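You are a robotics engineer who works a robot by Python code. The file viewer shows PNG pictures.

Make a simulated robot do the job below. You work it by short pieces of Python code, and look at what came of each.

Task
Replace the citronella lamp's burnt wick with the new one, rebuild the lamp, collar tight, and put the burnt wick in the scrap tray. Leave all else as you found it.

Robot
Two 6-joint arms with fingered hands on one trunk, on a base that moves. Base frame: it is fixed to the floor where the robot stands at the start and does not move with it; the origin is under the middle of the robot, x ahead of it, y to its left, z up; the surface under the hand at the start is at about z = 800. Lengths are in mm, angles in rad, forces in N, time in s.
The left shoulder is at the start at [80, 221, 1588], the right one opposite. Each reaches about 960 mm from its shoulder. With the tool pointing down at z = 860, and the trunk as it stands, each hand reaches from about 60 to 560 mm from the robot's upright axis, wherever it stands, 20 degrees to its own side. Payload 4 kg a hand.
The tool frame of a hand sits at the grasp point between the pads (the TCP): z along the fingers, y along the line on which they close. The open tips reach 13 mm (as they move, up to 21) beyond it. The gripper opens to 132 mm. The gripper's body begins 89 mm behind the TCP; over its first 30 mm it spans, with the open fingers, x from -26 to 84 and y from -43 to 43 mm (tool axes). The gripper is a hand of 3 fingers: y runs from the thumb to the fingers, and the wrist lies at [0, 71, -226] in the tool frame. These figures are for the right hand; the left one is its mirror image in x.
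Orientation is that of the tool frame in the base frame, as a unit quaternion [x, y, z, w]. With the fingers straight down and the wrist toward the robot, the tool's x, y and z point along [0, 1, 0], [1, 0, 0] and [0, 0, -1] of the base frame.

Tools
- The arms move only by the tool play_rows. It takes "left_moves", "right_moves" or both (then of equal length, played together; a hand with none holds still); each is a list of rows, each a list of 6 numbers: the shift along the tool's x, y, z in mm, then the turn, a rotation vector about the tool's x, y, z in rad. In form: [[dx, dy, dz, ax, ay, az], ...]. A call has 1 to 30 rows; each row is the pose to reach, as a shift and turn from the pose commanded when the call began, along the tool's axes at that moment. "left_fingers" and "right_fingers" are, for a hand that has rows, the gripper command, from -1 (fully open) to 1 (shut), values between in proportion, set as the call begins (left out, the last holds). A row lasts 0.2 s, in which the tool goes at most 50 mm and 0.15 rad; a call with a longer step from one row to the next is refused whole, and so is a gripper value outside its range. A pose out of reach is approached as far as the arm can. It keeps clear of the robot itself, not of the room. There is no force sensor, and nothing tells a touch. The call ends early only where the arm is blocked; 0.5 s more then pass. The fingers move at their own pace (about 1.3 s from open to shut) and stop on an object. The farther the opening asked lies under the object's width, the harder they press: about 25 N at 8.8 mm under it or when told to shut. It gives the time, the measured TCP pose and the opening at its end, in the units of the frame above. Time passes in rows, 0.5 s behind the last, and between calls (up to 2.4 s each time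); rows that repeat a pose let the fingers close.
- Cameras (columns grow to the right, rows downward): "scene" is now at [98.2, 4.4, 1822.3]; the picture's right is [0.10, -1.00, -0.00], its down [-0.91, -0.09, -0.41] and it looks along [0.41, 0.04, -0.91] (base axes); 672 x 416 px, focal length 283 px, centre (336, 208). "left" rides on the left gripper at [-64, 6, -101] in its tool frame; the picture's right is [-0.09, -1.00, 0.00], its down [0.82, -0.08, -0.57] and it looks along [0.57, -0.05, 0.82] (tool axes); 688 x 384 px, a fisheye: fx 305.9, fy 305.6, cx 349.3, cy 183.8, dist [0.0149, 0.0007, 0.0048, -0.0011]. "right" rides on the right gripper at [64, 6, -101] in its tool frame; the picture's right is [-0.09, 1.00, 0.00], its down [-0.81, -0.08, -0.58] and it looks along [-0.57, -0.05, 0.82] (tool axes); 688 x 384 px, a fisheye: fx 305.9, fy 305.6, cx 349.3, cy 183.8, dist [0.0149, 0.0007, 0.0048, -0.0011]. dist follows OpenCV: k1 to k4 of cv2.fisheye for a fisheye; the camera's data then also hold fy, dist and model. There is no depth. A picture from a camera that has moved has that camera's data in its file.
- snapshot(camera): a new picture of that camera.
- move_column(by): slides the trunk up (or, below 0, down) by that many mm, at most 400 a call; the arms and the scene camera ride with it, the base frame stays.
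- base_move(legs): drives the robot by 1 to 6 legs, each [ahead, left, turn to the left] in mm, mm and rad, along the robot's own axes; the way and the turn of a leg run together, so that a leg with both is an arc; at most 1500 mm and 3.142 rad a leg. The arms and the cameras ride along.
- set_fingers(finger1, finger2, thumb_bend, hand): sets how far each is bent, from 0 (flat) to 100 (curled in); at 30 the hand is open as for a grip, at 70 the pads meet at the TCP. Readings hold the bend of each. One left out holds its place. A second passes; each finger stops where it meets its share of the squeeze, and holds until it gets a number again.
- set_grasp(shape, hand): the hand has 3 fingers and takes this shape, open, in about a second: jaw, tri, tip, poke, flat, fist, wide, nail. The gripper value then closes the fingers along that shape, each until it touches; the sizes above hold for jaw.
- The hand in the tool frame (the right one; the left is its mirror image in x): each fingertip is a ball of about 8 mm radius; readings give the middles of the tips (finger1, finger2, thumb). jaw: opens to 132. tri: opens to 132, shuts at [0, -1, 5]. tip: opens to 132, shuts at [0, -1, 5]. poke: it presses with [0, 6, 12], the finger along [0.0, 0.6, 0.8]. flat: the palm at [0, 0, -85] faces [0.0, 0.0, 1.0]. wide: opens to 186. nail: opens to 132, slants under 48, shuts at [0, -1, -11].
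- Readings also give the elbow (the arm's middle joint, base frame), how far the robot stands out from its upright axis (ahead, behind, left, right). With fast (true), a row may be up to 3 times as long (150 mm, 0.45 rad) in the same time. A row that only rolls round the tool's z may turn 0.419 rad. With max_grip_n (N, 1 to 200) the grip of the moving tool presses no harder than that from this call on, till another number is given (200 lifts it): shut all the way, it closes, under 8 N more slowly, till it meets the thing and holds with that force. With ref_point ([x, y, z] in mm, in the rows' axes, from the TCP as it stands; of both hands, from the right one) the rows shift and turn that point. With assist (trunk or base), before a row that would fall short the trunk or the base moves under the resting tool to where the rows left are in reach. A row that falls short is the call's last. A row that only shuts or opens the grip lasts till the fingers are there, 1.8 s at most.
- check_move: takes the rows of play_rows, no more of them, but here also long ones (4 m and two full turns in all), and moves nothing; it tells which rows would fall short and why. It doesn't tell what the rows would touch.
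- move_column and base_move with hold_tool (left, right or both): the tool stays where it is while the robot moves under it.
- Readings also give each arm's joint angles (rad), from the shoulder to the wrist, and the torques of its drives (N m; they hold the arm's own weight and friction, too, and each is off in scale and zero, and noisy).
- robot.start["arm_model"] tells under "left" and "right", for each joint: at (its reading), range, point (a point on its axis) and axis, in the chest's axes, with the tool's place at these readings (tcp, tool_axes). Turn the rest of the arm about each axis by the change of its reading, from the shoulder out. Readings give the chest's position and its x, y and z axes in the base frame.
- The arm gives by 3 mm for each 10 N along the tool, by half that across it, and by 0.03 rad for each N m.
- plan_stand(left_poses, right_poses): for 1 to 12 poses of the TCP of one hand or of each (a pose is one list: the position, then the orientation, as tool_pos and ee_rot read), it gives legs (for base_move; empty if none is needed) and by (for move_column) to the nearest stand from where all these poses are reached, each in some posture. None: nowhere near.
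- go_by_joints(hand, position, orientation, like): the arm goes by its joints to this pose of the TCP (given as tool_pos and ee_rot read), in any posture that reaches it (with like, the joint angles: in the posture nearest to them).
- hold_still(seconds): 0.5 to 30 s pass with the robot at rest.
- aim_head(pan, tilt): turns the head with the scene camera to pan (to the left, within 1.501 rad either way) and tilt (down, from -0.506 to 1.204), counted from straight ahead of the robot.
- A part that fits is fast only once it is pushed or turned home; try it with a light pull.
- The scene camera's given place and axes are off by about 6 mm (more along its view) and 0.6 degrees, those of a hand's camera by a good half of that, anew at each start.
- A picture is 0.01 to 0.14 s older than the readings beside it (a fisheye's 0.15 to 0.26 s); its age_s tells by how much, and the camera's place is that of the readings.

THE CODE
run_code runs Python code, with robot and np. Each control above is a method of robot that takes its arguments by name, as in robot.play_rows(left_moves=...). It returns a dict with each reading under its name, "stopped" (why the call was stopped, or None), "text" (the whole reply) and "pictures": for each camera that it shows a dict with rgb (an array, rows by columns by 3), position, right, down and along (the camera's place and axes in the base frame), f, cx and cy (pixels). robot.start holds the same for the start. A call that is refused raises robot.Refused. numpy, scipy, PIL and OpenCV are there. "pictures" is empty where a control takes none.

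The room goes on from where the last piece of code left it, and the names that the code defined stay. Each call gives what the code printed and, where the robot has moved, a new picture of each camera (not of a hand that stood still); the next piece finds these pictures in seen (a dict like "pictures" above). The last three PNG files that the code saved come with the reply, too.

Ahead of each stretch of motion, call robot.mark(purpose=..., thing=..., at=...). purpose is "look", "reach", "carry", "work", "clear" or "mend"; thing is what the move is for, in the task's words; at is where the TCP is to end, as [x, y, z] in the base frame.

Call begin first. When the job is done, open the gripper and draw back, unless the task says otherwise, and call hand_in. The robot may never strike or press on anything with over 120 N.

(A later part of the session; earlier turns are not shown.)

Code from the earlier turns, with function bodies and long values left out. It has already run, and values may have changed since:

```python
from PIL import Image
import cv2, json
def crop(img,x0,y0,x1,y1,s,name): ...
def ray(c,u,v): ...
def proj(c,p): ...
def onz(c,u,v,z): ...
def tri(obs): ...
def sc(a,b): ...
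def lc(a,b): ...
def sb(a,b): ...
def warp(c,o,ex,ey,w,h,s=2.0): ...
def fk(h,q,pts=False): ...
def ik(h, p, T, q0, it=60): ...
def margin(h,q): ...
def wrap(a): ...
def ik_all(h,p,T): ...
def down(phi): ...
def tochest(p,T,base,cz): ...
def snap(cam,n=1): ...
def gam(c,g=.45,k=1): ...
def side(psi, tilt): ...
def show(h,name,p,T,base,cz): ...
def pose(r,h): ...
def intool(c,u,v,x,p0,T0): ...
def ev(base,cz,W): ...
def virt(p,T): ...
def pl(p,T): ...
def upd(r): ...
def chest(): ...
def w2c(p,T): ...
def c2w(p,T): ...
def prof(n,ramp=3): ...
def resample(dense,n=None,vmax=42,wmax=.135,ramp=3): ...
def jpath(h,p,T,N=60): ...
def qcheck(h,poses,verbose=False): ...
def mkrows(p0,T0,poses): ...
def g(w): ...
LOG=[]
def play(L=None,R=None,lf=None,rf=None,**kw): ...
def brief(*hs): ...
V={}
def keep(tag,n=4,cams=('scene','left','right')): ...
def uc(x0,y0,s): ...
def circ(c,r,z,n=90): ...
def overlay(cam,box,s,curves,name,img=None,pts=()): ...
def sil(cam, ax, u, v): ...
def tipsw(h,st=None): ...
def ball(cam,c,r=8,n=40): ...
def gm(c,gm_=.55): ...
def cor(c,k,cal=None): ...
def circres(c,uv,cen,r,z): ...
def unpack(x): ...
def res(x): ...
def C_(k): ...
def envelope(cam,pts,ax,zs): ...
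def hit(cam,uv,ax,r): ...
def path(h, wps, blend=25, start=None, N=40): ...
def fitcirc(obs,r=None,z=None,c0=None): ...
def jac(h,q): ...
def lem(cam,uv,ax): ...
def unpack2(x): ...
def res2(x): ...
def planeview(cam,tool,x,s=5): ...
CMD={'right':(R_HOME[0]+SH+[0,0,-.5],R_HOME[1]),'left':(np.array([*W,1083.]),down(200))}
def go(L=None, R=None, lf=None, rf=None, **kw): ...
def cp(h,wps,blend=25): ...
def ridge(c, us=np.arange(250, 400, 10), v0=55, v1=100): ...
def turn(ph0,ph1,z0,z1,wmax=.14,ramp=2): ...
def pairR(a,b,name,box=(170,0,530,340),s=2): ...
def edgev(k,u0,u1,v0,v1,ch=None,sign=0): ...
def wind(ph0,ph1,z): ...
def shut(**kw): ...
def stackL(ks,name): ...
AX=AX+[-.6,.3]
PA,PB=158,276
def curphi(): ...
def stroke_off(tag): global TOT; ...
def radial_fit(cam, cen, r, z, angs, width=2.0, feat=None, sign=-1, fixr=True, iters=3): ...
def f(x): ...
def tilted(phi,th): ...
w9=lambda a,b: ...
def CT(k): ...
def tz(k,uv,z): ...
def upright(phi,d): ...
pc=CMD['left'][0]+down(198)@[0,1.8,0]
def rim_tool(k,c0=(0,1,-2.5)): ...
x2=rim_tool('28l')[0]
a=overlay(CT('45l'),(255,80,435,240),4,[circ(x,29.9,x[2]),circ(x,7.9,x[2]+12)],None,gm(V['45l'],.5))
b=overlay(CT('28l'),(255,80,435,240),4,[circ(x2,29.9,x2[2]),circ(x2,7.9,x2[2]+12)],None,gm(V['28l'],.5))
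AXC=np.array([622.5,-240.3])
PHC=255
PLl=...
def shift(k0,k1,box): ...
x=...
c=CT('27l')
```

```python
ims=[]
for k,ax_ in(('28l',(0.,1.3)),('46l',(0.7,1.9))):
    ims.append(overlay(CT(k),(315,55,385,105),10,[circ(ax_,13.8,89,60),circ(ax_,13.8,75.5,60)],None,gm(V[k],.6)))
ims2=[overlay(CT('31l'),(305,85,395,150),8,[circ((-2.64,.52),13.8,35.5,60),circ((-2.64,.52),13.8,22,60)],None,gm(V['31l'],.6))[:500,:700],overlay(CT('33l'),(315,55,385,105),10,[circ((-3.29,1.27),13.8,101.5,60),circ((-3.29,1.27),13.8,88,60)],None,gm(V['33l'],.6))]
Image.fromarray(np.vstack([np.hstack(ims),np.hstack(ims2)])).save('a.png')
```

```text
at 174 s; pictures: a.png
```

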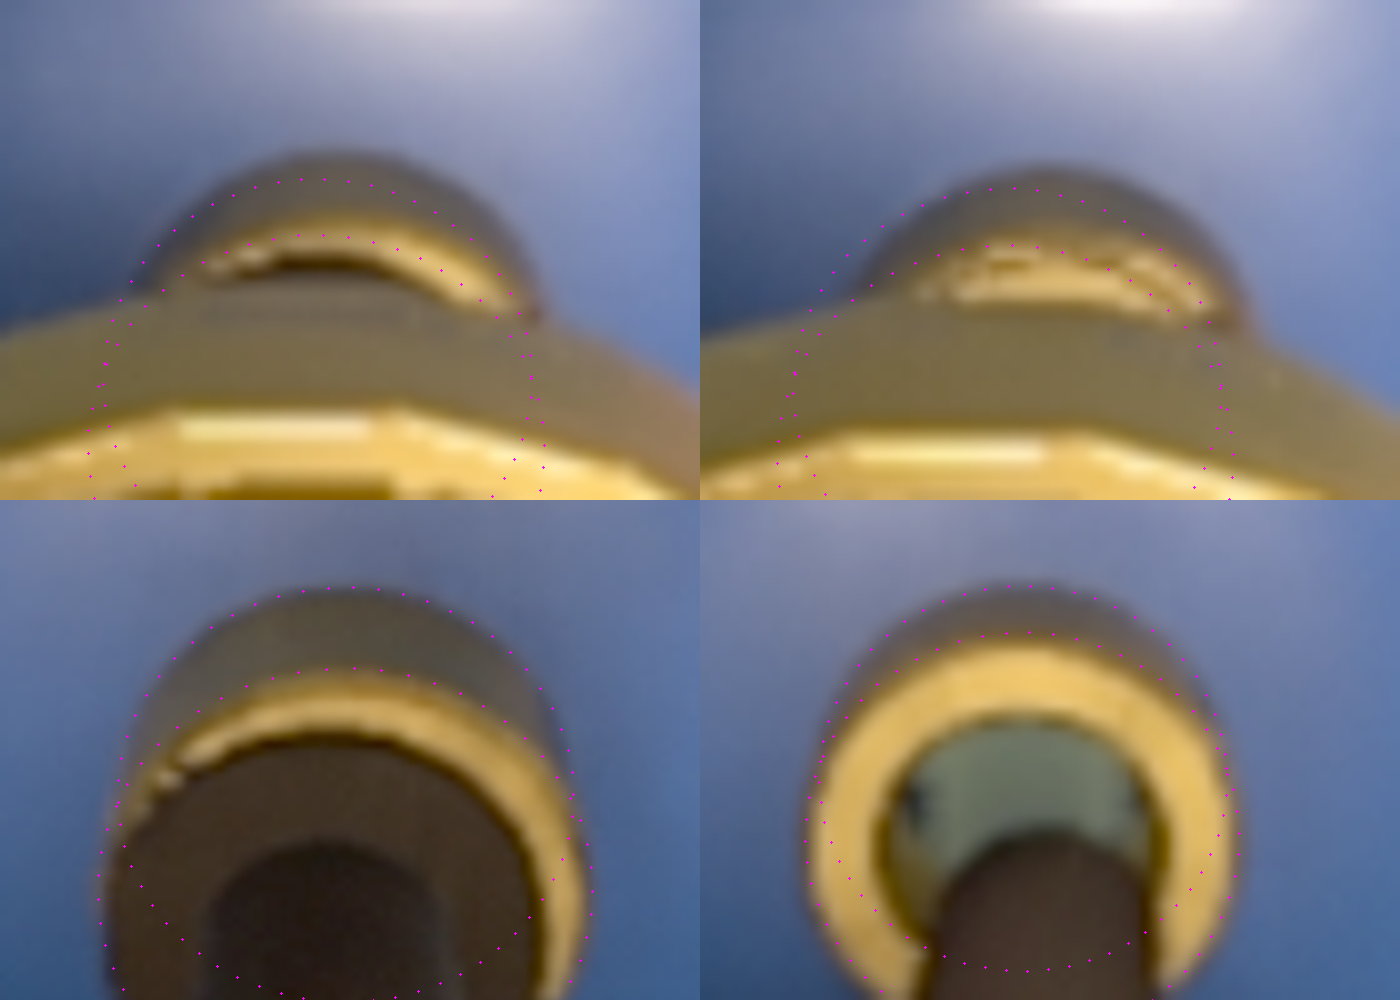

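```python
AXC=np.array([621.9,-238.1])
r=go([(np.array([*AXC,z]),down(PHC)) for z in (949,940,931,924,920)]);brief('left');keep('47',4,('left','right'))
crop(gm(V['47l'],.6),305,120,385,200,11,'a.png');crop(gm(V['47r'],.6),230,0,430,130,6,'b.png')
```

```text
left off aim [ 1.4 -1.5  1.7] rot deg [ 0.08 -0.24 -0.06]
left [ 623.3 -239.6  921.7] z [0.004, 0.001, -1.0] phi 254.9 w 49.6 tips [[-11.4, 34.9, 4.2], [12.1, 33.4, 4.7], [-0.2, -32.4, 3.5]] 
   q [-0.963, 0.696, 0.0, 0.899, -0.668, -1.838, -1.276] tq [-0.86, 21.03, -1.14, 8.16, 0.03, -0.27, 0.02]
t 175.6 chest [110.8, -169.5, 1440.6] [109.4, -163.6, 0.306]
at 176 s; pictures: scene, left, a.png, b.png
```

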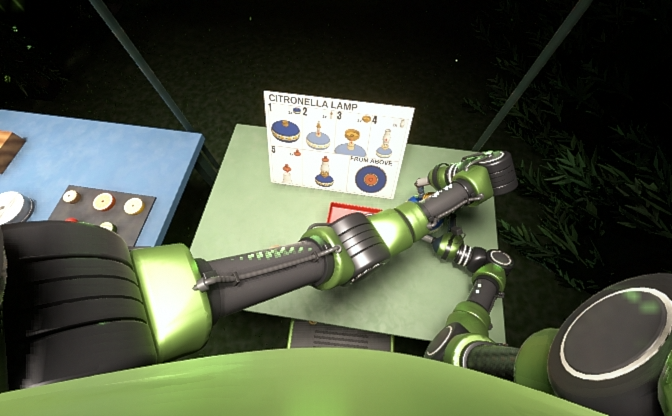

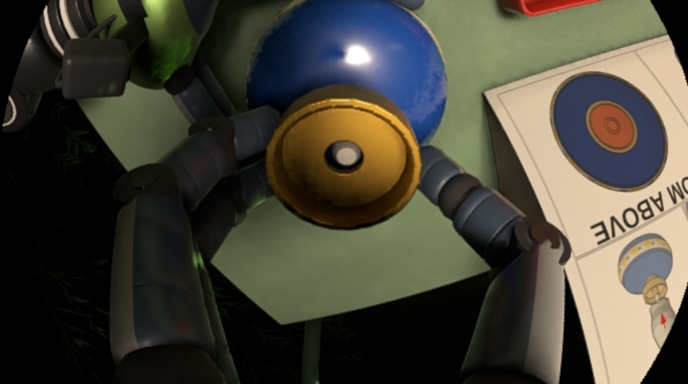

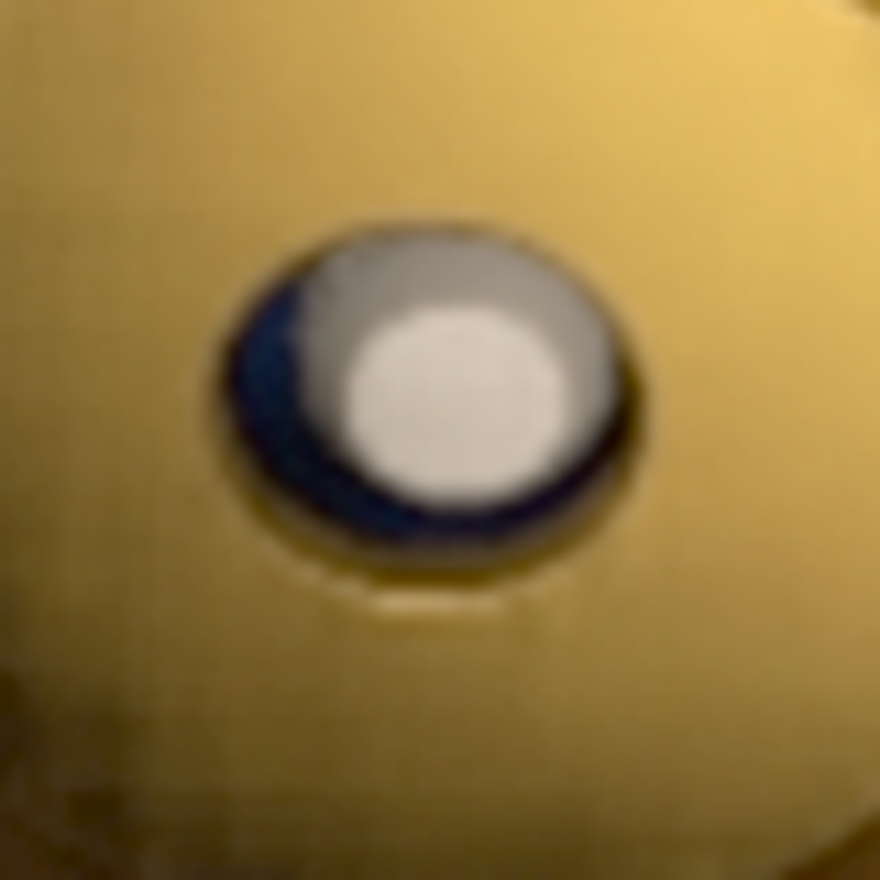

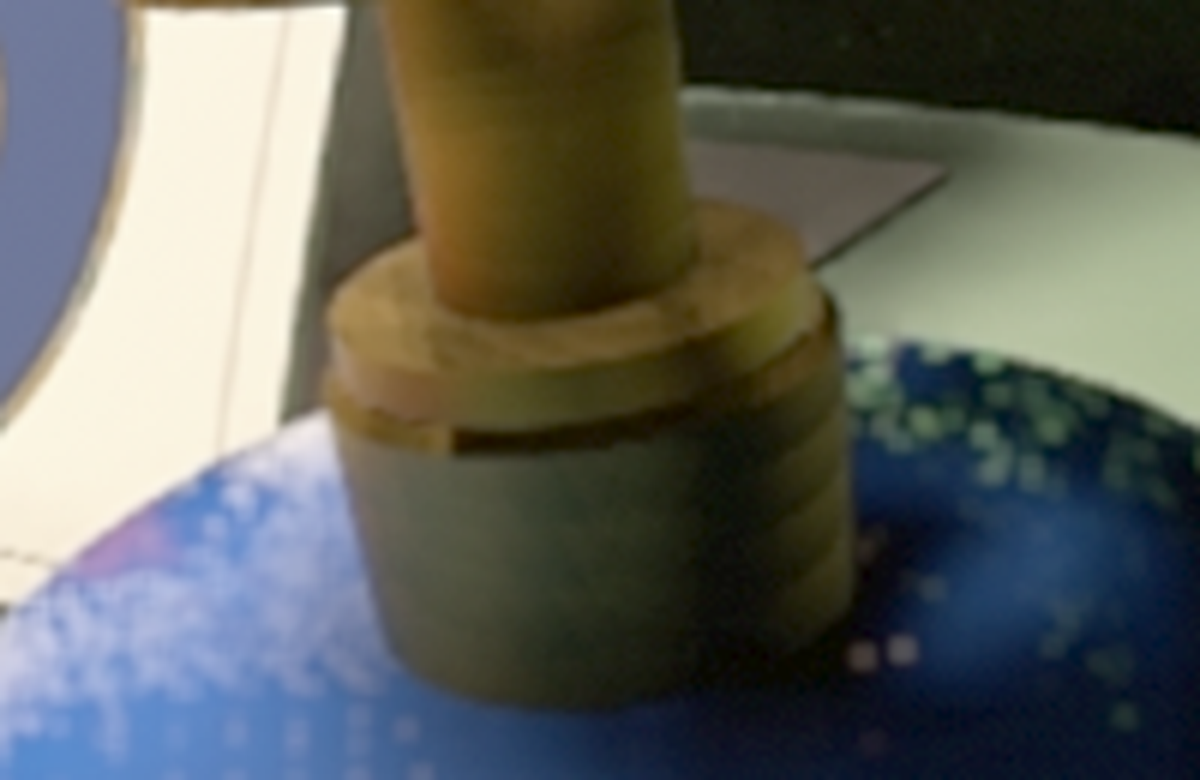

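```python
AXC=AXC+(down(PHC)@[0,-1.1,0])[:2]
r=go([(np.array([*AXC,z]),down(PHC)) for z in (917,915)]);brief('left');keep('48',4,('left','right'))
crop(gm(V['48l'],.6),305,120,385,200,11,'a.png')
cr=C_('48r');A=fitcirc([(cr,uc(230,0,6)(*q)) for q in [(385,645),(440,692),(560,712),(700,692),(800,650),(850,600)]],r=13.8,c0=[624,-240,865,14])[0];print(A)
overlay(cr,(230,0,450,130),6,[circ(A,13.8,A[2]),circ(A,18.9,A[2]+27),circ(A,18.9,A[2]+29)],'b.png',gm(V['48r'],.6));
```

```text
left off aim [ 0.82 -0.76  1.2 ] rot deg [ 0.21 -0.14 -0.06]
left [ 623.  -237.8  916.2] z [0.003, 0.004, -1.0] phi 254.9 w 49.6 tips [[-11.4, 34.9, 4.2], [12.1, 33.4, 4.7], [-0.2, -32.4, 3.5]] 
   q [-0.963, 0.695, 0.0, 0.887, -0.665, -1.826, -1.267] tq [-0.74, 22.28, -1.92, 7.69, -0.13, -0.26, -0.03]
t 176.6 chest [110.8, -169.5, 1440.6] [109.4, -163.6, 0.306]
[ 623.47 -242.56  864.19   13.8 ]
at 177 s; pictures: scene, left, a.png, b.png
```

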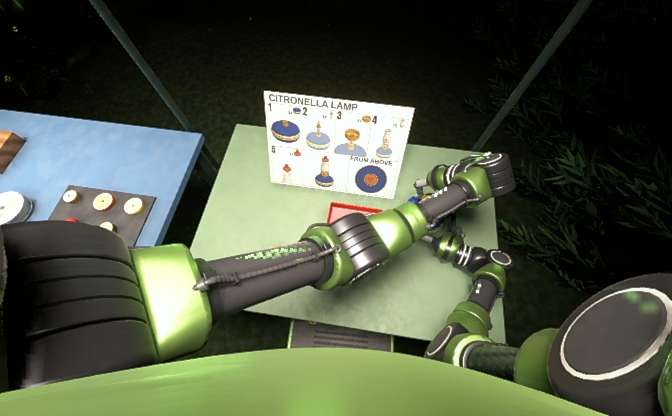

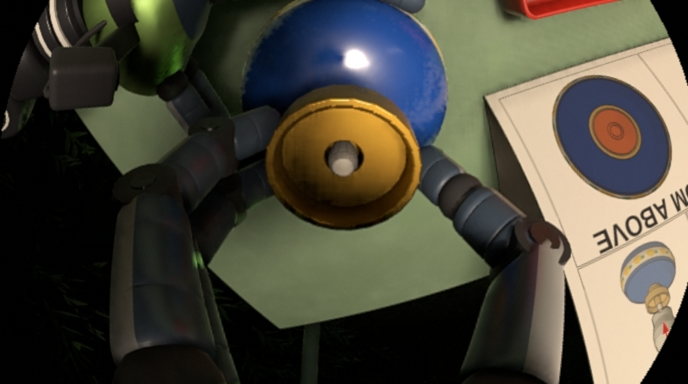

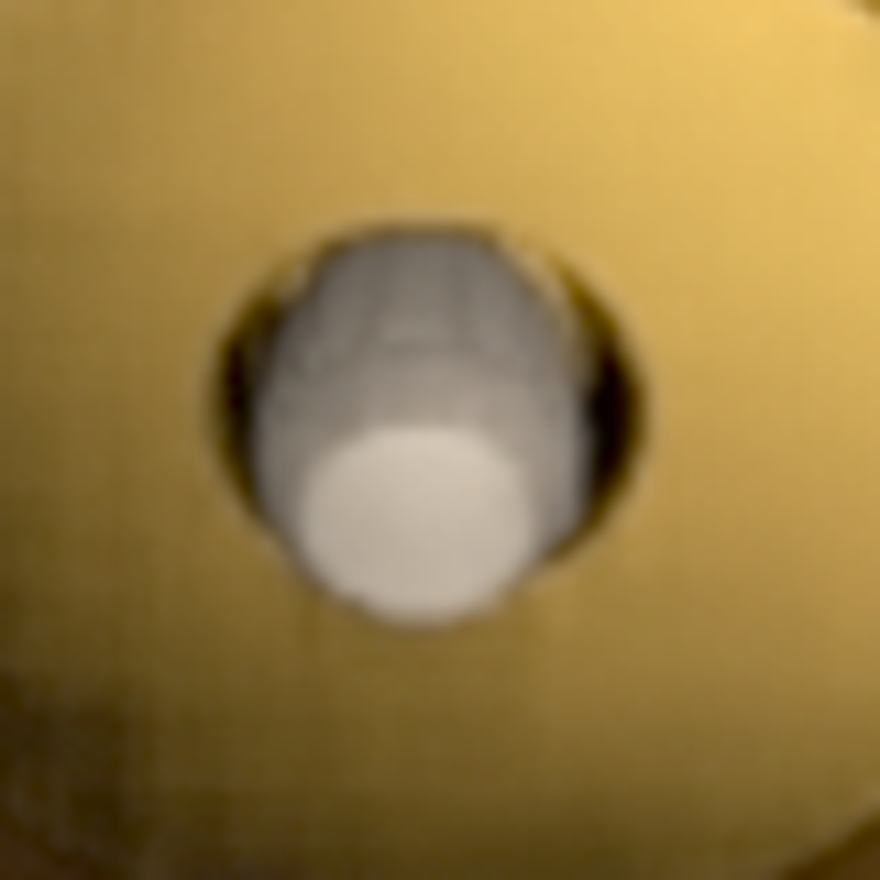

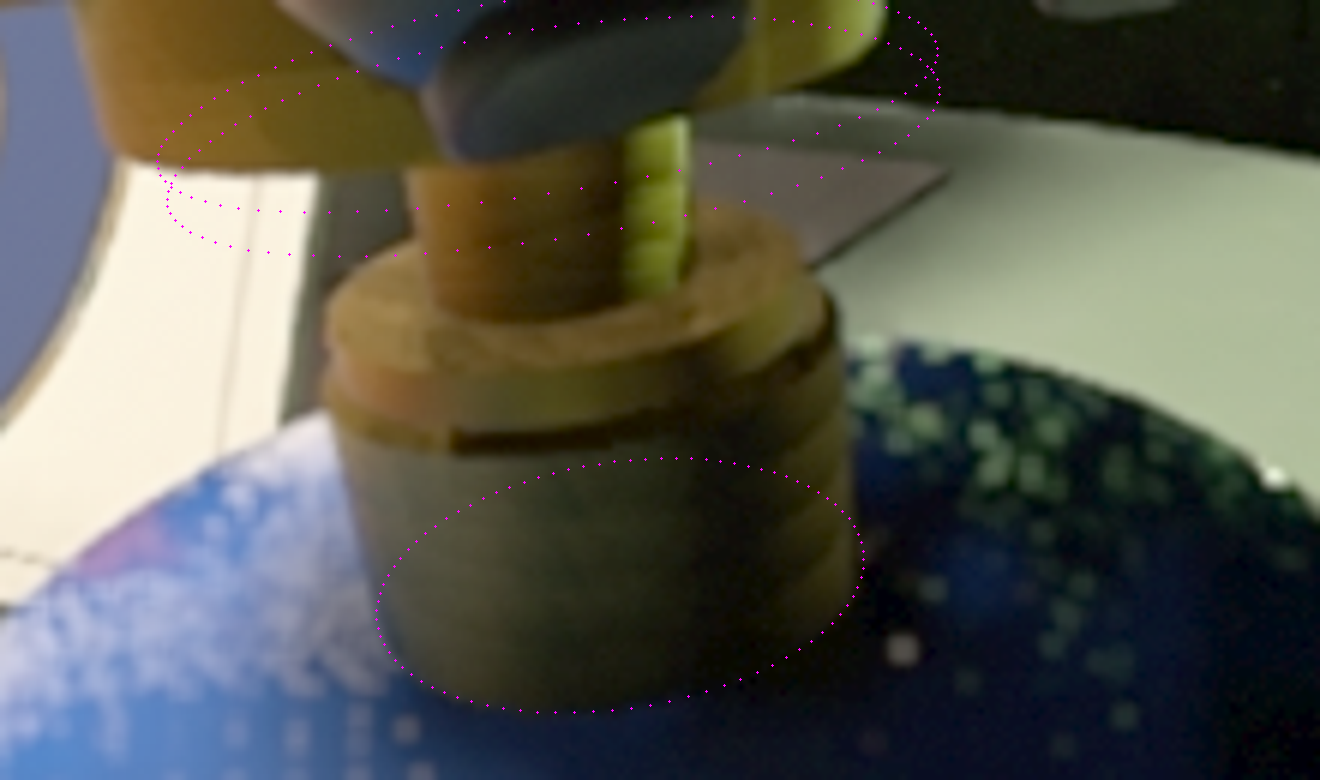

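```python
AXC=AXC+[1.8,-.9];print(AXC)
r=go([(np.array([*AXC,z]),down(PHC)) for z in (914,911,907,902,898,895.5,894.3)]);brief('left');keep('49',4,('left','right'))
pairR('27ar','49r','b.png',(210,0,450,140),3);crop(gm(V['49l'],.6),260,80,430,240,5,'a.png')
for k in('27ar','49r'): print(k,'rim',edgev(k,275,290,1,38,sign=-1),'boss',edgev(k,296,306,75,114,sign=-1))
```

```text
[ 623.98 -237.94]
left off aim [ 1.02 -1.46  2.8 ] rot deg [-0.13 -0.1   0.05]
left [ 625.  -239.4  897.1] z [0.002, -0.002, -1.0] phi 255.1 w 49.5 tips [[-11.4, 34.9, 4.2], [12.1, 33.4, 4.7], [-0.2, -32.4, 3.5]] 
   q [-0.96, 0.716, 0.0, 0.792, -0.649, -1.765, -1.222] tq [-1.61, 22.06, -1.8, 7.99, 0.15, 0.04, 0.07]
t 178.5 chest [110.5, -169.2, 1440.7] [109.4, -163.6, 0.306]
27ar rim 12.85 boss 92.65
49r rim 13.79 boss 92.44
at 178 s; pictures: scene, left, b.png, a.png
```

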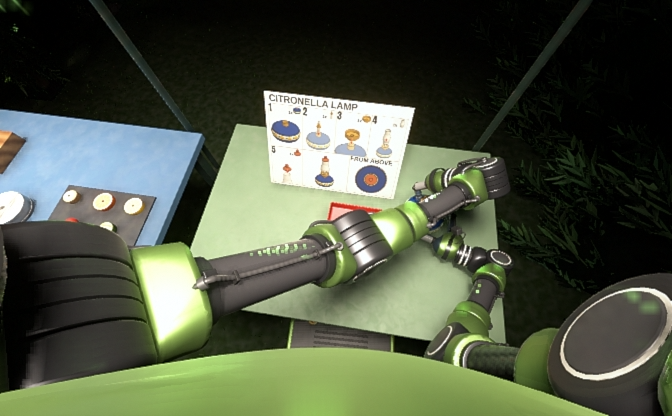

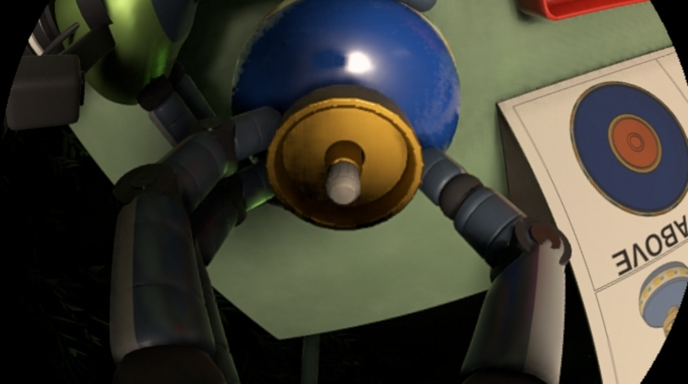

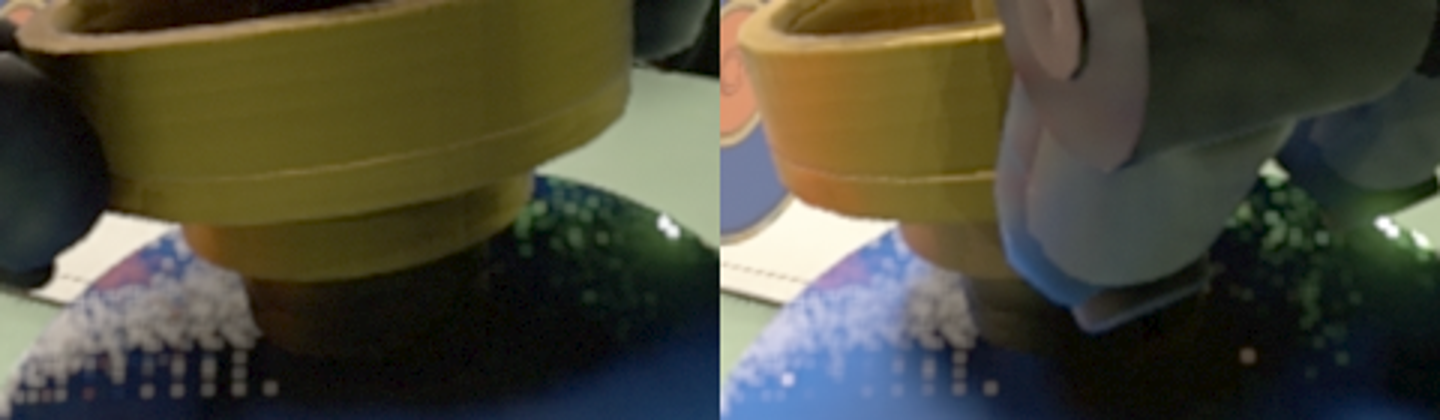

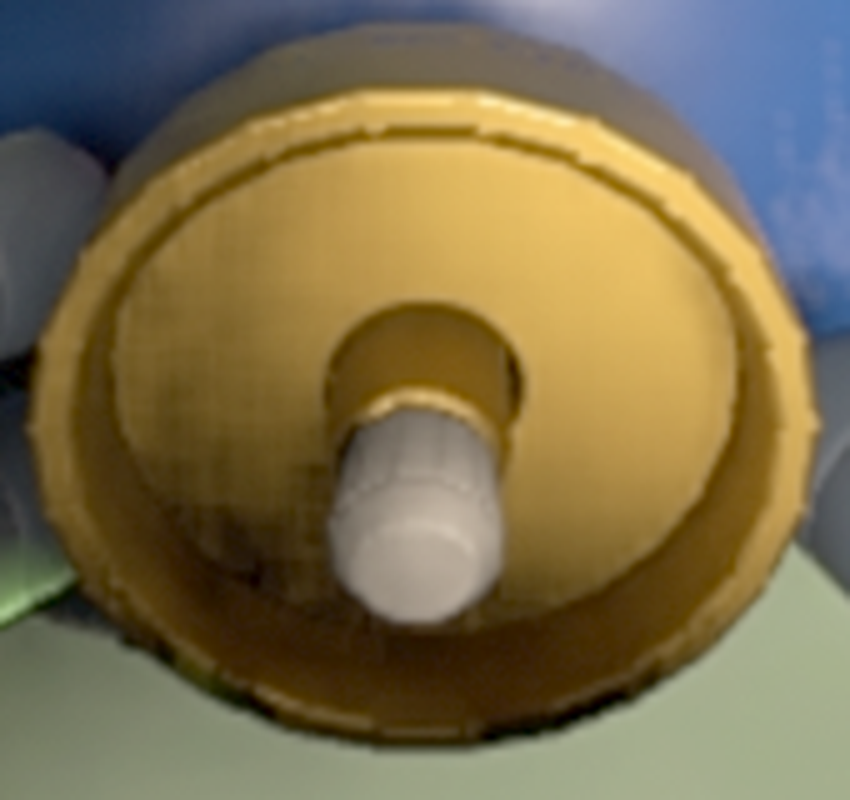

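```python
def wick_u(k):
    pass
for k in('25ol','26ol','27ol','49l','44l'):
    c=CT(k);print(k,radial_fit(c,(0,1),30.3,-2.,np.r_[np.arange(80,280,5)],2.5,feat=np.log(c['f32'][...,0]+8),fixr=False))
OFF=np.array([.5,1.3,0]);C255=AXC+(down(255)@OFF)[:2];C158=np.array([623.3,-239.9])+(down(158)@[.4,1.2,0])[:2];print(C255,C158)
D=[]
for f in np.linspace(0,1,30):
    ph=255+f*(158-255);D.append((np.r_[C255+f*(C158-C255)-(down(ph)@OFF)[:2],894.3-.5*f],down(ph)))
robot.mark(purpose='work',thing='collar',at=[*AX,894])
r=go(resample(D,wmax=.13,ramp=2));brief('left');keep('50',3,('left','right'));TOT=97
pairR('27ar','50r','b.png',(210,0,450,140),3);crop(gm(V['50l'],.6),260,80,430,240,5,'a.png')
def colh(k): print(k,'rim',edgev(k,275,290,1,38,sign=-1),'boss',edgev(k,318,330,88,114,sign=-1),'fount edge',edgev(k,340,360,320,340))
for k in('27ar','26ar','50r'): colh(k)
```

```text
25ol (array([ 0.84,  0.48, -2.  , 30.  ]), 0.32, 40)
26ol (array([ 0.59,  0.6 , -2.  , 29.7 ]), 0.22, 39)
27ol (array([ 0.98,  0.34, -2.  , 29.84]), 0.15, 37)
49l (array([ 2.28,  1.44, -2.  , 30.6 ]), 0.12, 39)
44l (array([ 1.22,  2.88, -2.  , 30.  ]), 0.12, 38)
[ 624.13 -239.32] [ 622.04 -239.82]
left off aim [ 1.57 -1.96  1.3 ] rot deg [ 0.06 -0.1  -0.27]
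left [ 625.  -241.8  895.1] z [0.002, 0.001, -1.0] phi 157.7 w 49.5 tips [[-11.7, 32.8, 5.4], [12.4, 33.1, 5.2], [-0.2, -32.8, 3.0]] 
   q [-0.876, 0.391, 0.0, 1.328, -0.14, -1.03, -2.93] tq [-0.4, 16.65, -1.06, 7.05, 0.41, 0.71, -0.04]
t 182.2 chest [110.2, -168.5, 1439.9] [109.4, -163.6, 0.306]
27ar rim 12.85 boss 92.48 fount edge 331.33
26ar rim 15.03 boss 94.08 fount edge 331.35
50r rim 14.7 boss 93.35 fount edge 329.96
at 182 s; pictures: scene, left, b.png, a.png
```

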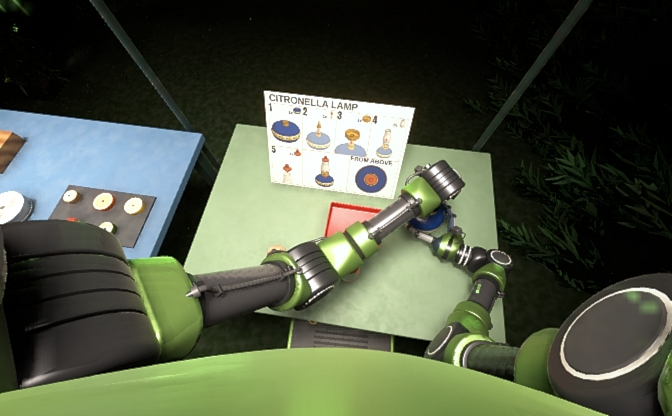

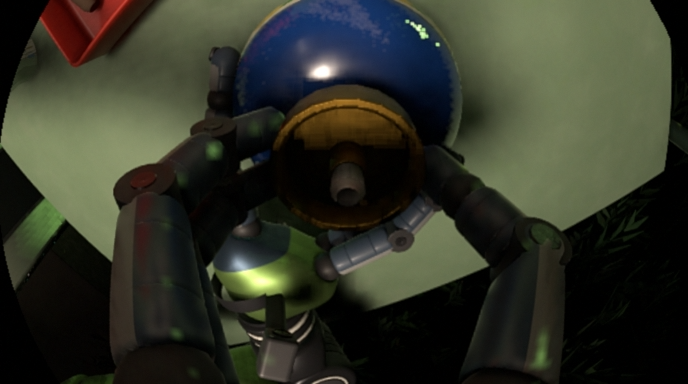

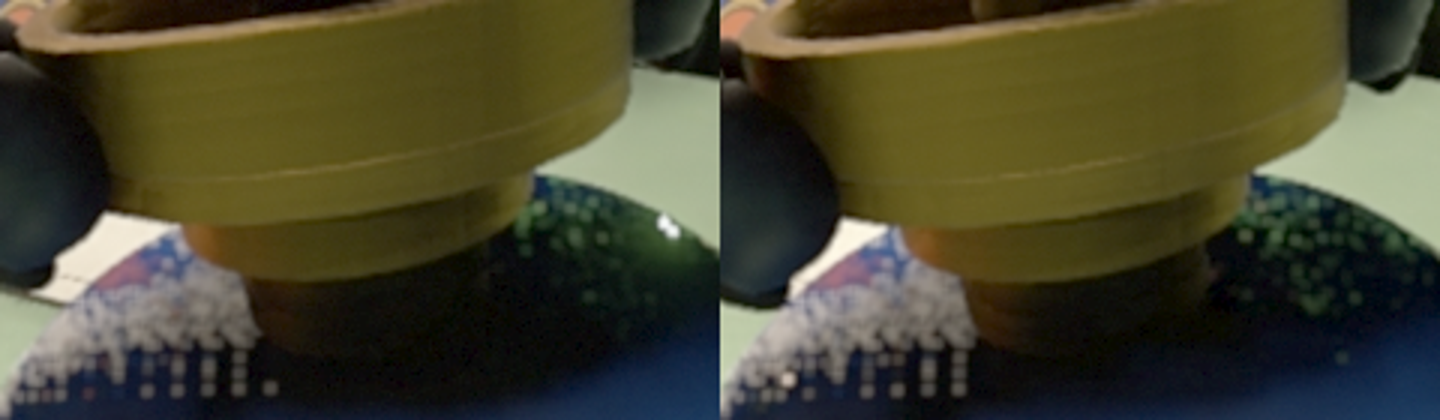

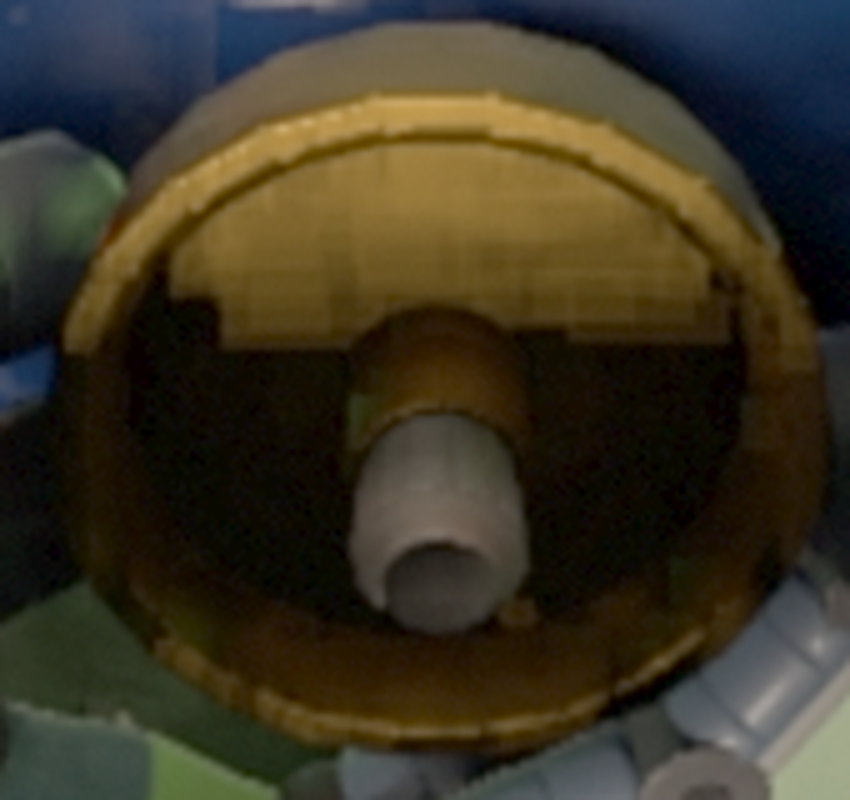

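```python
XA,XB=np.array([623.5,-239.7]),np.array([624.0,-238.1]);ZC=896.2
def arc(ph0,ph1,z0,z1,wmax,ramp=2):
    D=[]
    for f in np.linspace(0,1,30):
        ph=ph0+f*(ph1-ph0);D.append((np.r_[XA+(XB-XA)*(ph-PA)/(PB-PA),z0+f*(z1-z0)],down(ph)))
    return resample(D,wmax=wmax,ramp=ramp)
def stroke_on(tag,wmax=.17,end=None,pics=True):
    global TOT,ZC
    end=PA if end is None else end
    ph=curphi();first=arc(ph,ph,ZC,ZC,1)[-1]
    go([first]*2+arc(ph,PB,ZC,ZC,.27),lf=g(76));keep(tag+'o',2,('left','right'))
    shut();keep(tag+'a',2,('left','right'))
    r=go(arc(PB,end,ZC,ZC-1.2,wmax));brief('left');TOT+=PB-end;ZC-=.38
    keep(tag,3,('left','right'));colh(tag+'r');print('total',TOT)
    if pics:
        pairR(tag+'ar',tag+'r','a.png')
        overlay(CT(tag+'ol'),(240,70,460,250),4,[circ((1,.8),30,-2)],'b.png',gm(V[tag+'ol'],.5))
stroke_on('51')
```

```text
left off aim [ 2.9 -0.9  0.9] rot deg [ 0.34  0.02 -0.04]
left off aim [ 0.5 -3.7  0.7] rot deg [ 0.16 -0.03 -0.17]
left [ 624.  -243.4  895.7] z [0.001, 0.003, -1.0] phi 157.8 w 49.9 tips [[-11.4, 33.5, 4.5], [11.7, 31.2, 4.8], [0.0, -32.4, 2.7]] 
   q [-0.878, 0.393, 0.0, 1.33, -0.141, -1.035, -2.925] tq [0.69, 18.38, -0.7, 9.36, -0.17, 0.84, -0.2]
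t 190.3 chest [109.5, -167.5, 1440.2] [109.3, -163.6, 0.306]
51r rim 16.47 boss 94.51 fount edge 329.64
total 215
at 190 s; pictures: scene, a.png, b.png
```

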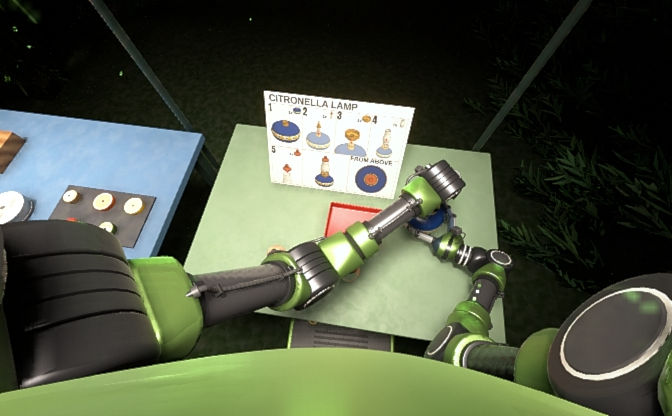

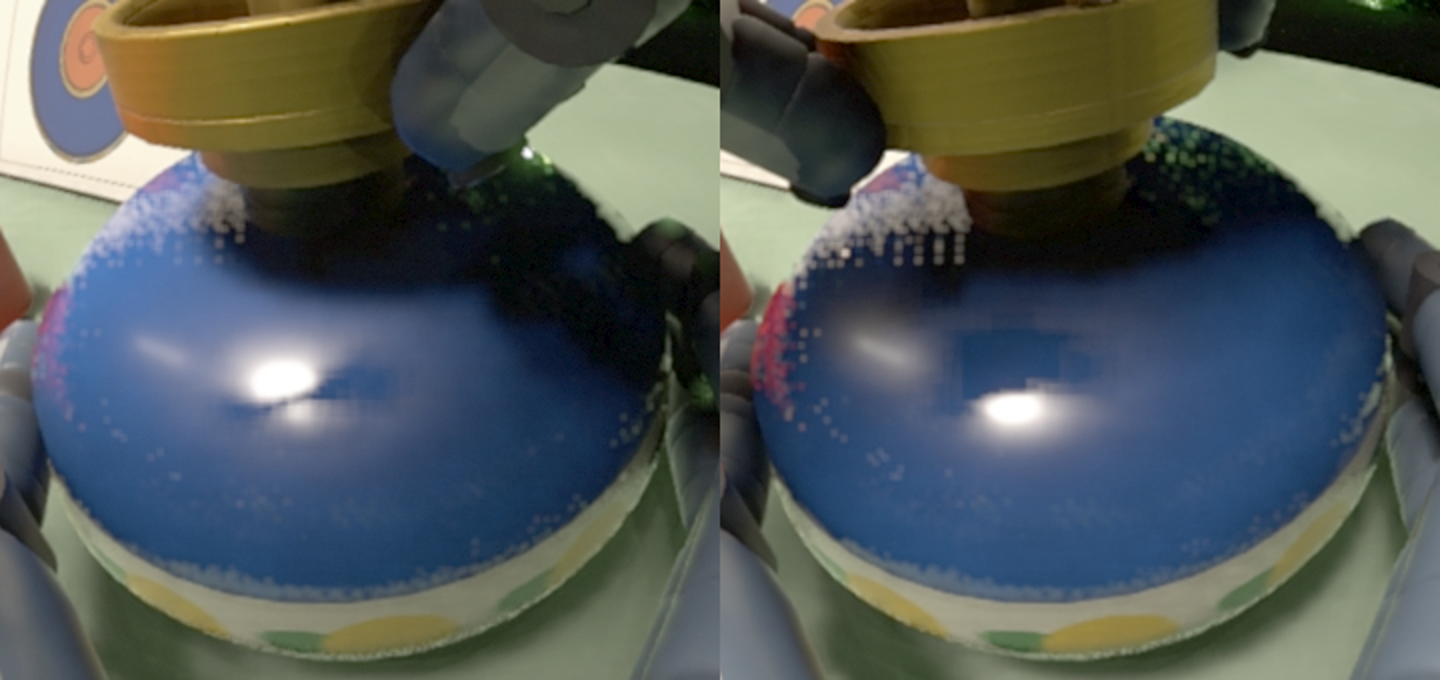

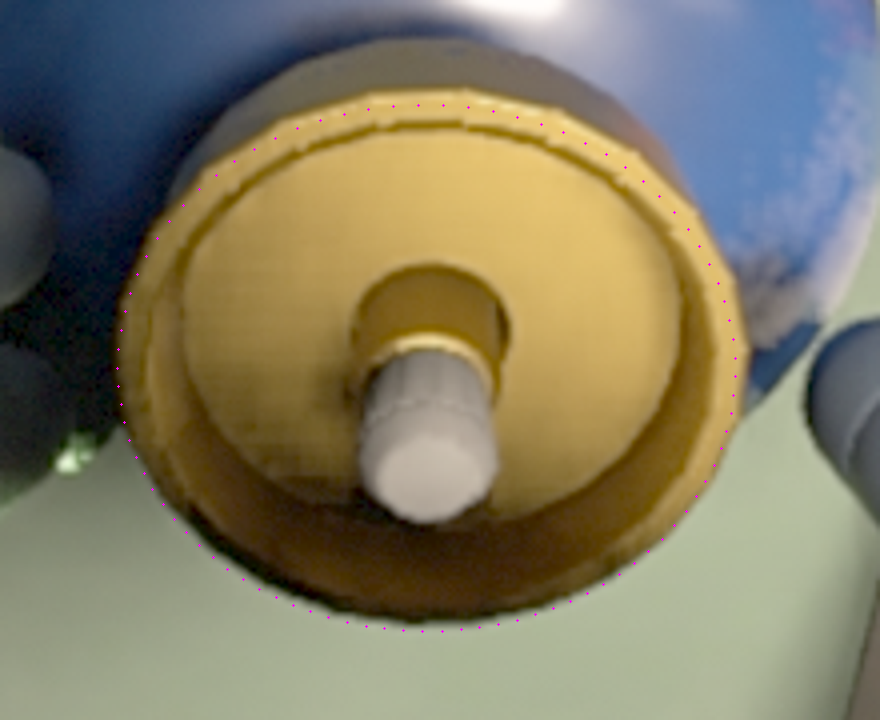

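```python
XB=np.array([622.8,-238.1])
for t_ in('52','53','54','55'):
    h0=edgev([k for k in V if k.endswith('r') and k[:-1].isdigit()][-1],275,290,1,38,sign=-1)
    stroke_on(t_)
    if edgev(t_+'r',275,290,1,38,sign=-1)-h0<1.0 or LOG[-1]['stopped']: print('stalled');break
```

```text
left off aim [ 0.9  -1.2   0.78] rot deg [-0.01  0.11 -0.04]
left off aim [ 1.6  -1.6   0.38] rot deg [-0.06  0.1  -0.02]
left [ 625.1 -241.3  895. ] z [-0.002, -0.001, -1.0] phi 158.0 w 50.1 tips [[-11.6, 32.8, 4.3], [11.9, 32.2, 5.0], [-0.9, -33.0, 3.4]] 
   q [-0.874, 0.391, 0.0, 1.332, -0.136, -1.037, -2.93] tq [-0.85, 16.24, -1.71, 8.2, 0.55, 0.31, 0.06]
t 199.3 chest [111.2, -168.6, 1439.8] [109.4, -163.6, 0.306]
52r rim 18.49 boss 95.9 fount edge 329.35
total 333
left off aim [ 2.   -2.3   0.06] rot deg [ 0.13 -0.22 -0.16]
left off aim [ 0.9  -0.8   1.26] rot deg [-0.22  0.13 -0.17]
left [ 624.4 -240.5  895.5] z [-0.002, -0.004, -1.0] phi 157.8 w 50.6 tips [[-12.0, 33.0, 4.9], [12.1, 32.0, 4.1], [-0.2, -34.0, 3.2]] 
   q [-0.873, 0.391, 0.0, 1.326, -0.134, -1.031, -2.93] tq [0.38, 16.12, -1.76, 8.32, 0.18, 0.6, -0.11]
t 208.3 chest [110.3, -167.9, 1440.9] [109.4, -163.6, 0.306]
53r rim 20.69 boss 97.47 fount edge 329.21
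total 451
left off aim [ 1.6  -1.2   1.04] rot deg [-0.11 -0.01  0.19]
left off aim [ 1.9  -1.4   1.84] rot deg [0.03 0.16 0.14]
left [ 625.4 -241.1  895.7] z [-0.003, 0.001, -1.0] phi 158.1 w 49.4 tips [[-12.6, 33.6, 5.4], [11.7, 31.9, 4.9], [-0.7, -33.3, 3.7]] 
   q [-0.874, 0.394, 0.0, 1.325, -0.14, -1.035, -2.923] tq [-1.45, 17.57, -1.42, 9.03, 0.86, 0.87, 0.2]
t 217.4 chest [110.1, -167.2, 1440.4] [109.4, -163.6, 0.306]
54r rim 23.03 boss 98.95 fount edge 329.17
total 569
left off aim [ 0.8  -2.1   1.12] rot deg [ 0.23 -0.1  -0.04]
left off aim [ 0.7  -2.3   0.32] rot deg [-0.16  0.03 -0.17]
left [ 624.2 -242.   893.8] z [-0.001, -0.003, -1.0] phi 157.8 w 49.8 tips [[-12.9, 33.1, 5.6], [11.9, 32.8, 4.8], [0.7, -33.1, 3.8]] 
   q [-0.873, 0.389, 0.0, 1.328, -0.133, -1.028, -2.932] tq [-1.61, 17.65, -1.6, 9.82, 0.78, 0.71, 0.14]
t 226.4 chest [110.7, -167.9, 1441.0] [109.4, -163.6, 0.306]
55r rim 25.06 boss 100.26 fount edge 329.16
total 687
at 226 s; pictures: scene, a.png, b.png
```

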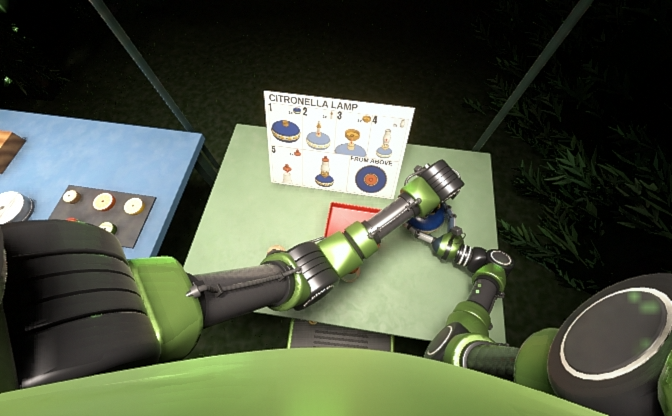

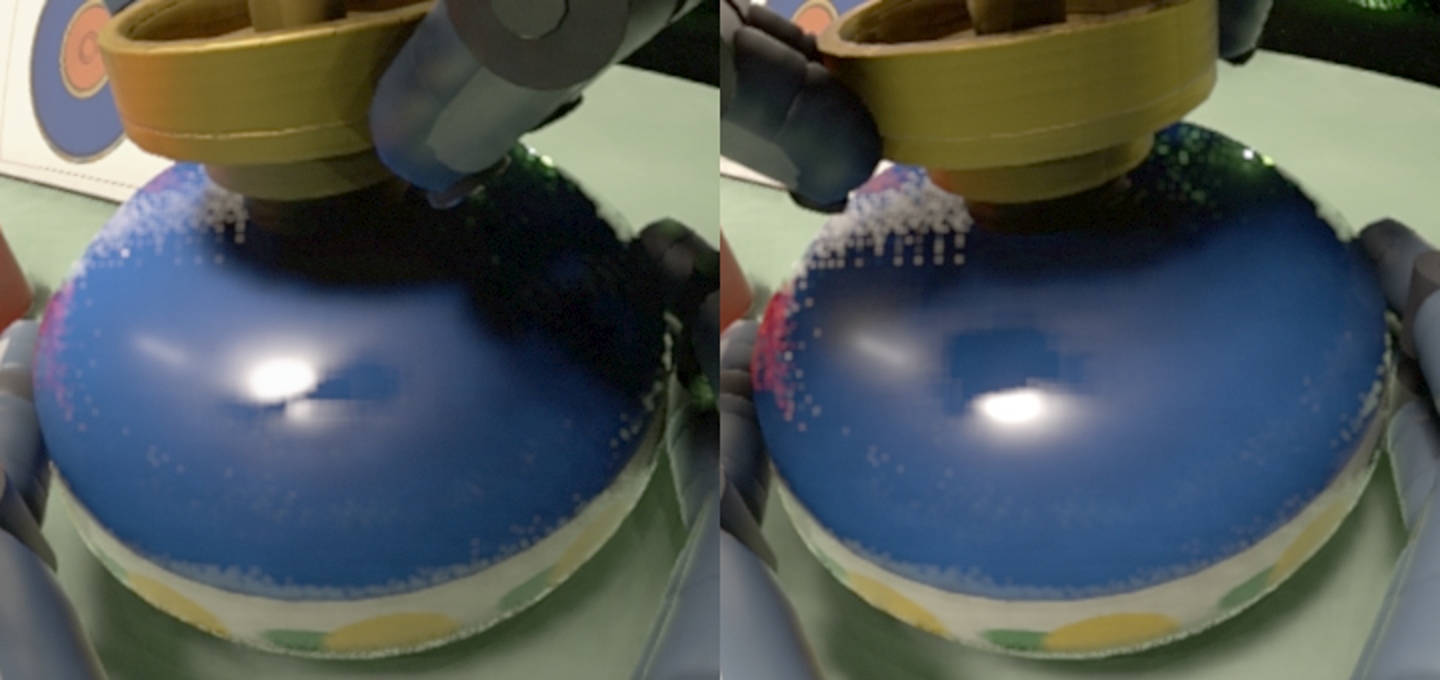

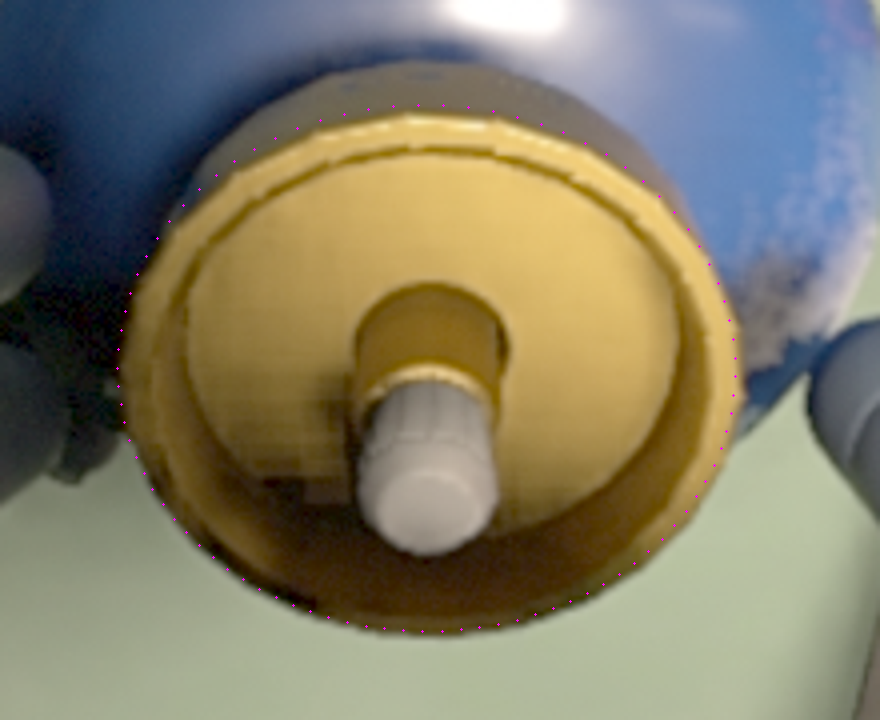

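```python
import inspect
robot.mark(purpose="work", thing="collar", at=[623.5,-239.7,893.1])
stroke_on('56')
```

```text
left off aim [ 0.8 -2.2 -0.3] rot deg [ 0.01 -0.23 -0.04]
left off aim [ 2.  -1.4  0.8] rot deg [0.   0.   0.08]
left [ 625.5 -241.1  893.9] z [0.0, 0.0, -1.0] phi 158.1 w 50.6 tips [[-11.8, 33.6, 5.6], [12.2, 31.8, 4.6], [0.0, -32.1, 3.1]] 
   q [-0.876, 0.391, 0.0, 1.323, -0.141, -1.028, -2.925] tq [-2.28, 19.09, -1.1, 10.62, 1.13, 1.32, 0.31]
t 235.7 chest [109.9, -167.9, 1439.5] [109.4, -163.6, 0.306]
56r rim 26.62 boss 101.79 fount edge 329.04
total 805
at 236 s; pictures: scene, a.png, b.png
```

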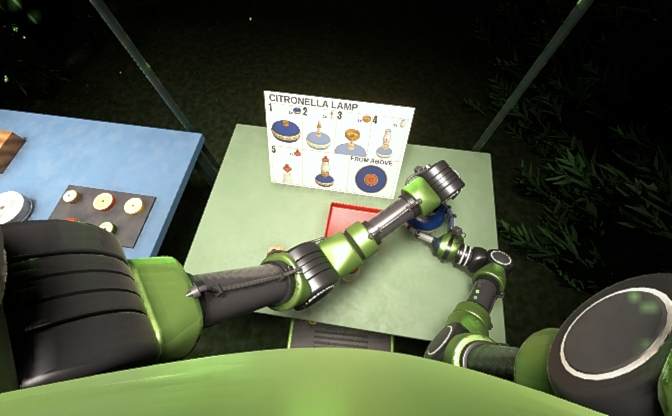

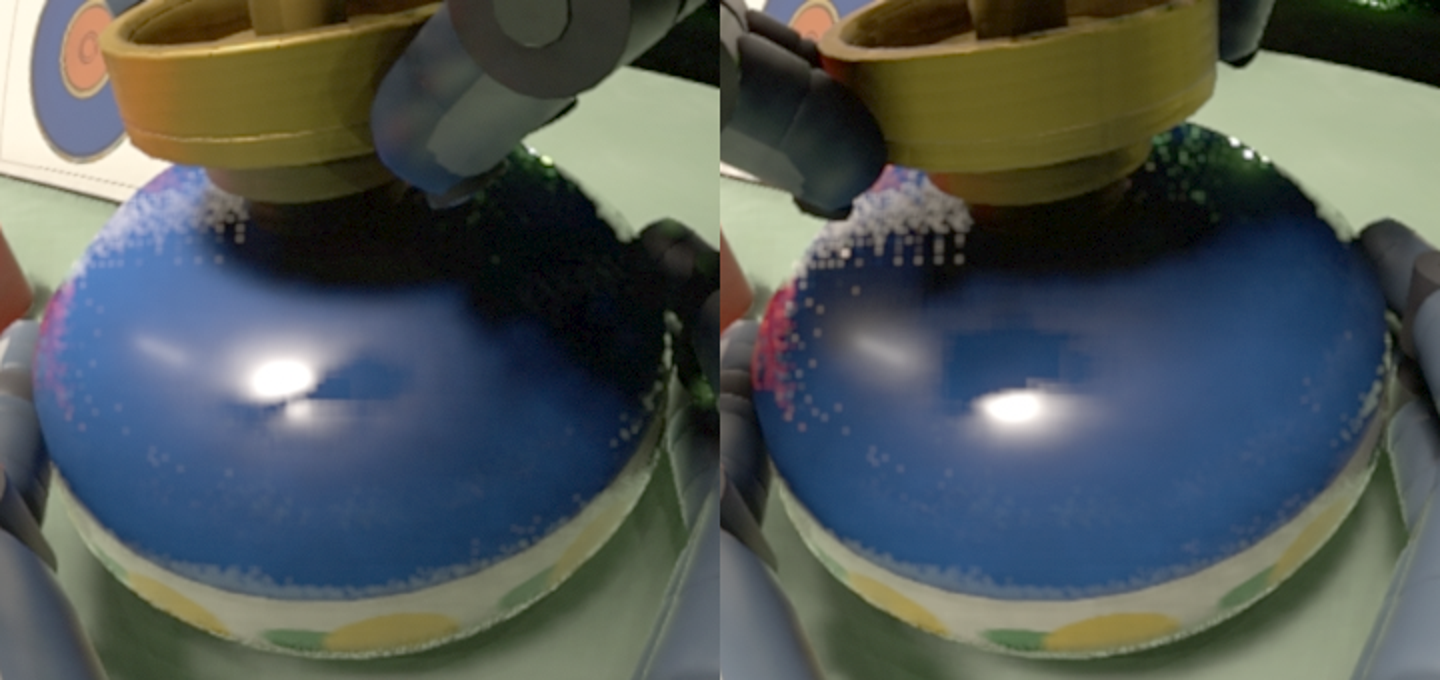

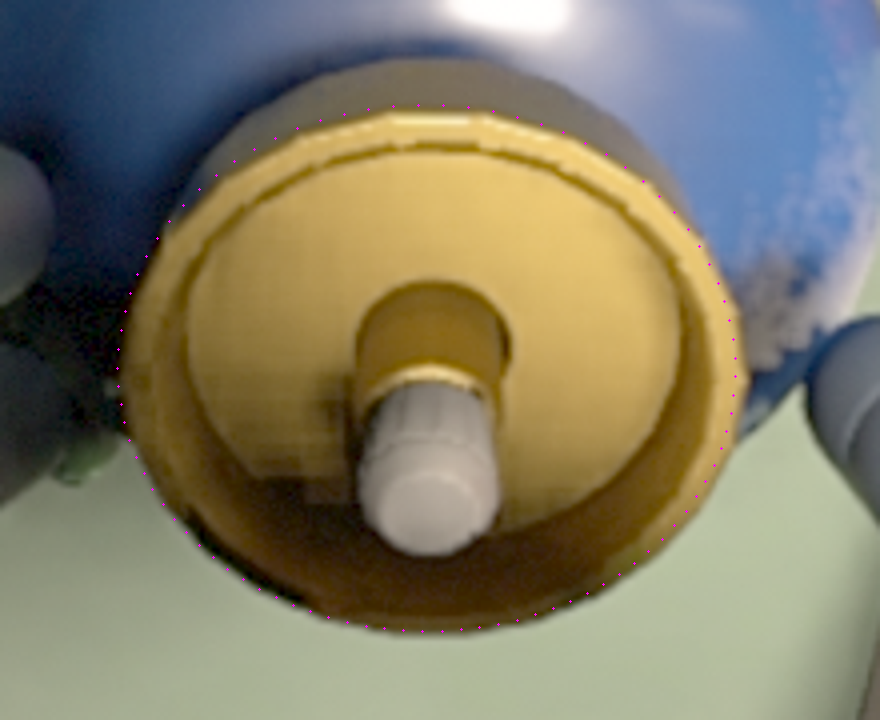

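```python
stroke_on('57')
```

```text
left off aim [ 2.3  -2.5   0.78] rot deg [ 0.01 -0.23  0.07]
left off aim [ 1.1  -1.2   2.38] rot deg [ 0.25  0.03 -0.27]
left [ 624.6 -240.9  895.1] z [-0.001, 0.004, -1.0] phi 157.7 w 50.3 tips [[-12.1, 32.9, 5.3], [13.0, 32.0, 4.9], [0.7, -33.7, 4.2]] 
   q [-0.876, 0.391, 0.0, 1.326, -0.138, -1.031, -2.932] tq [-3.43, 19.12, -1.3, 9.35, 1.09, 0.95, 0.3]
t 244.9 chest [109.5, -167.4, 1440.5] [109.4, -163.6, 0.306]
57r rim 29.22 boss 103.46 fount edge 329.01
total 923
at 245 s; pictures: scene, a.png, b.png
```

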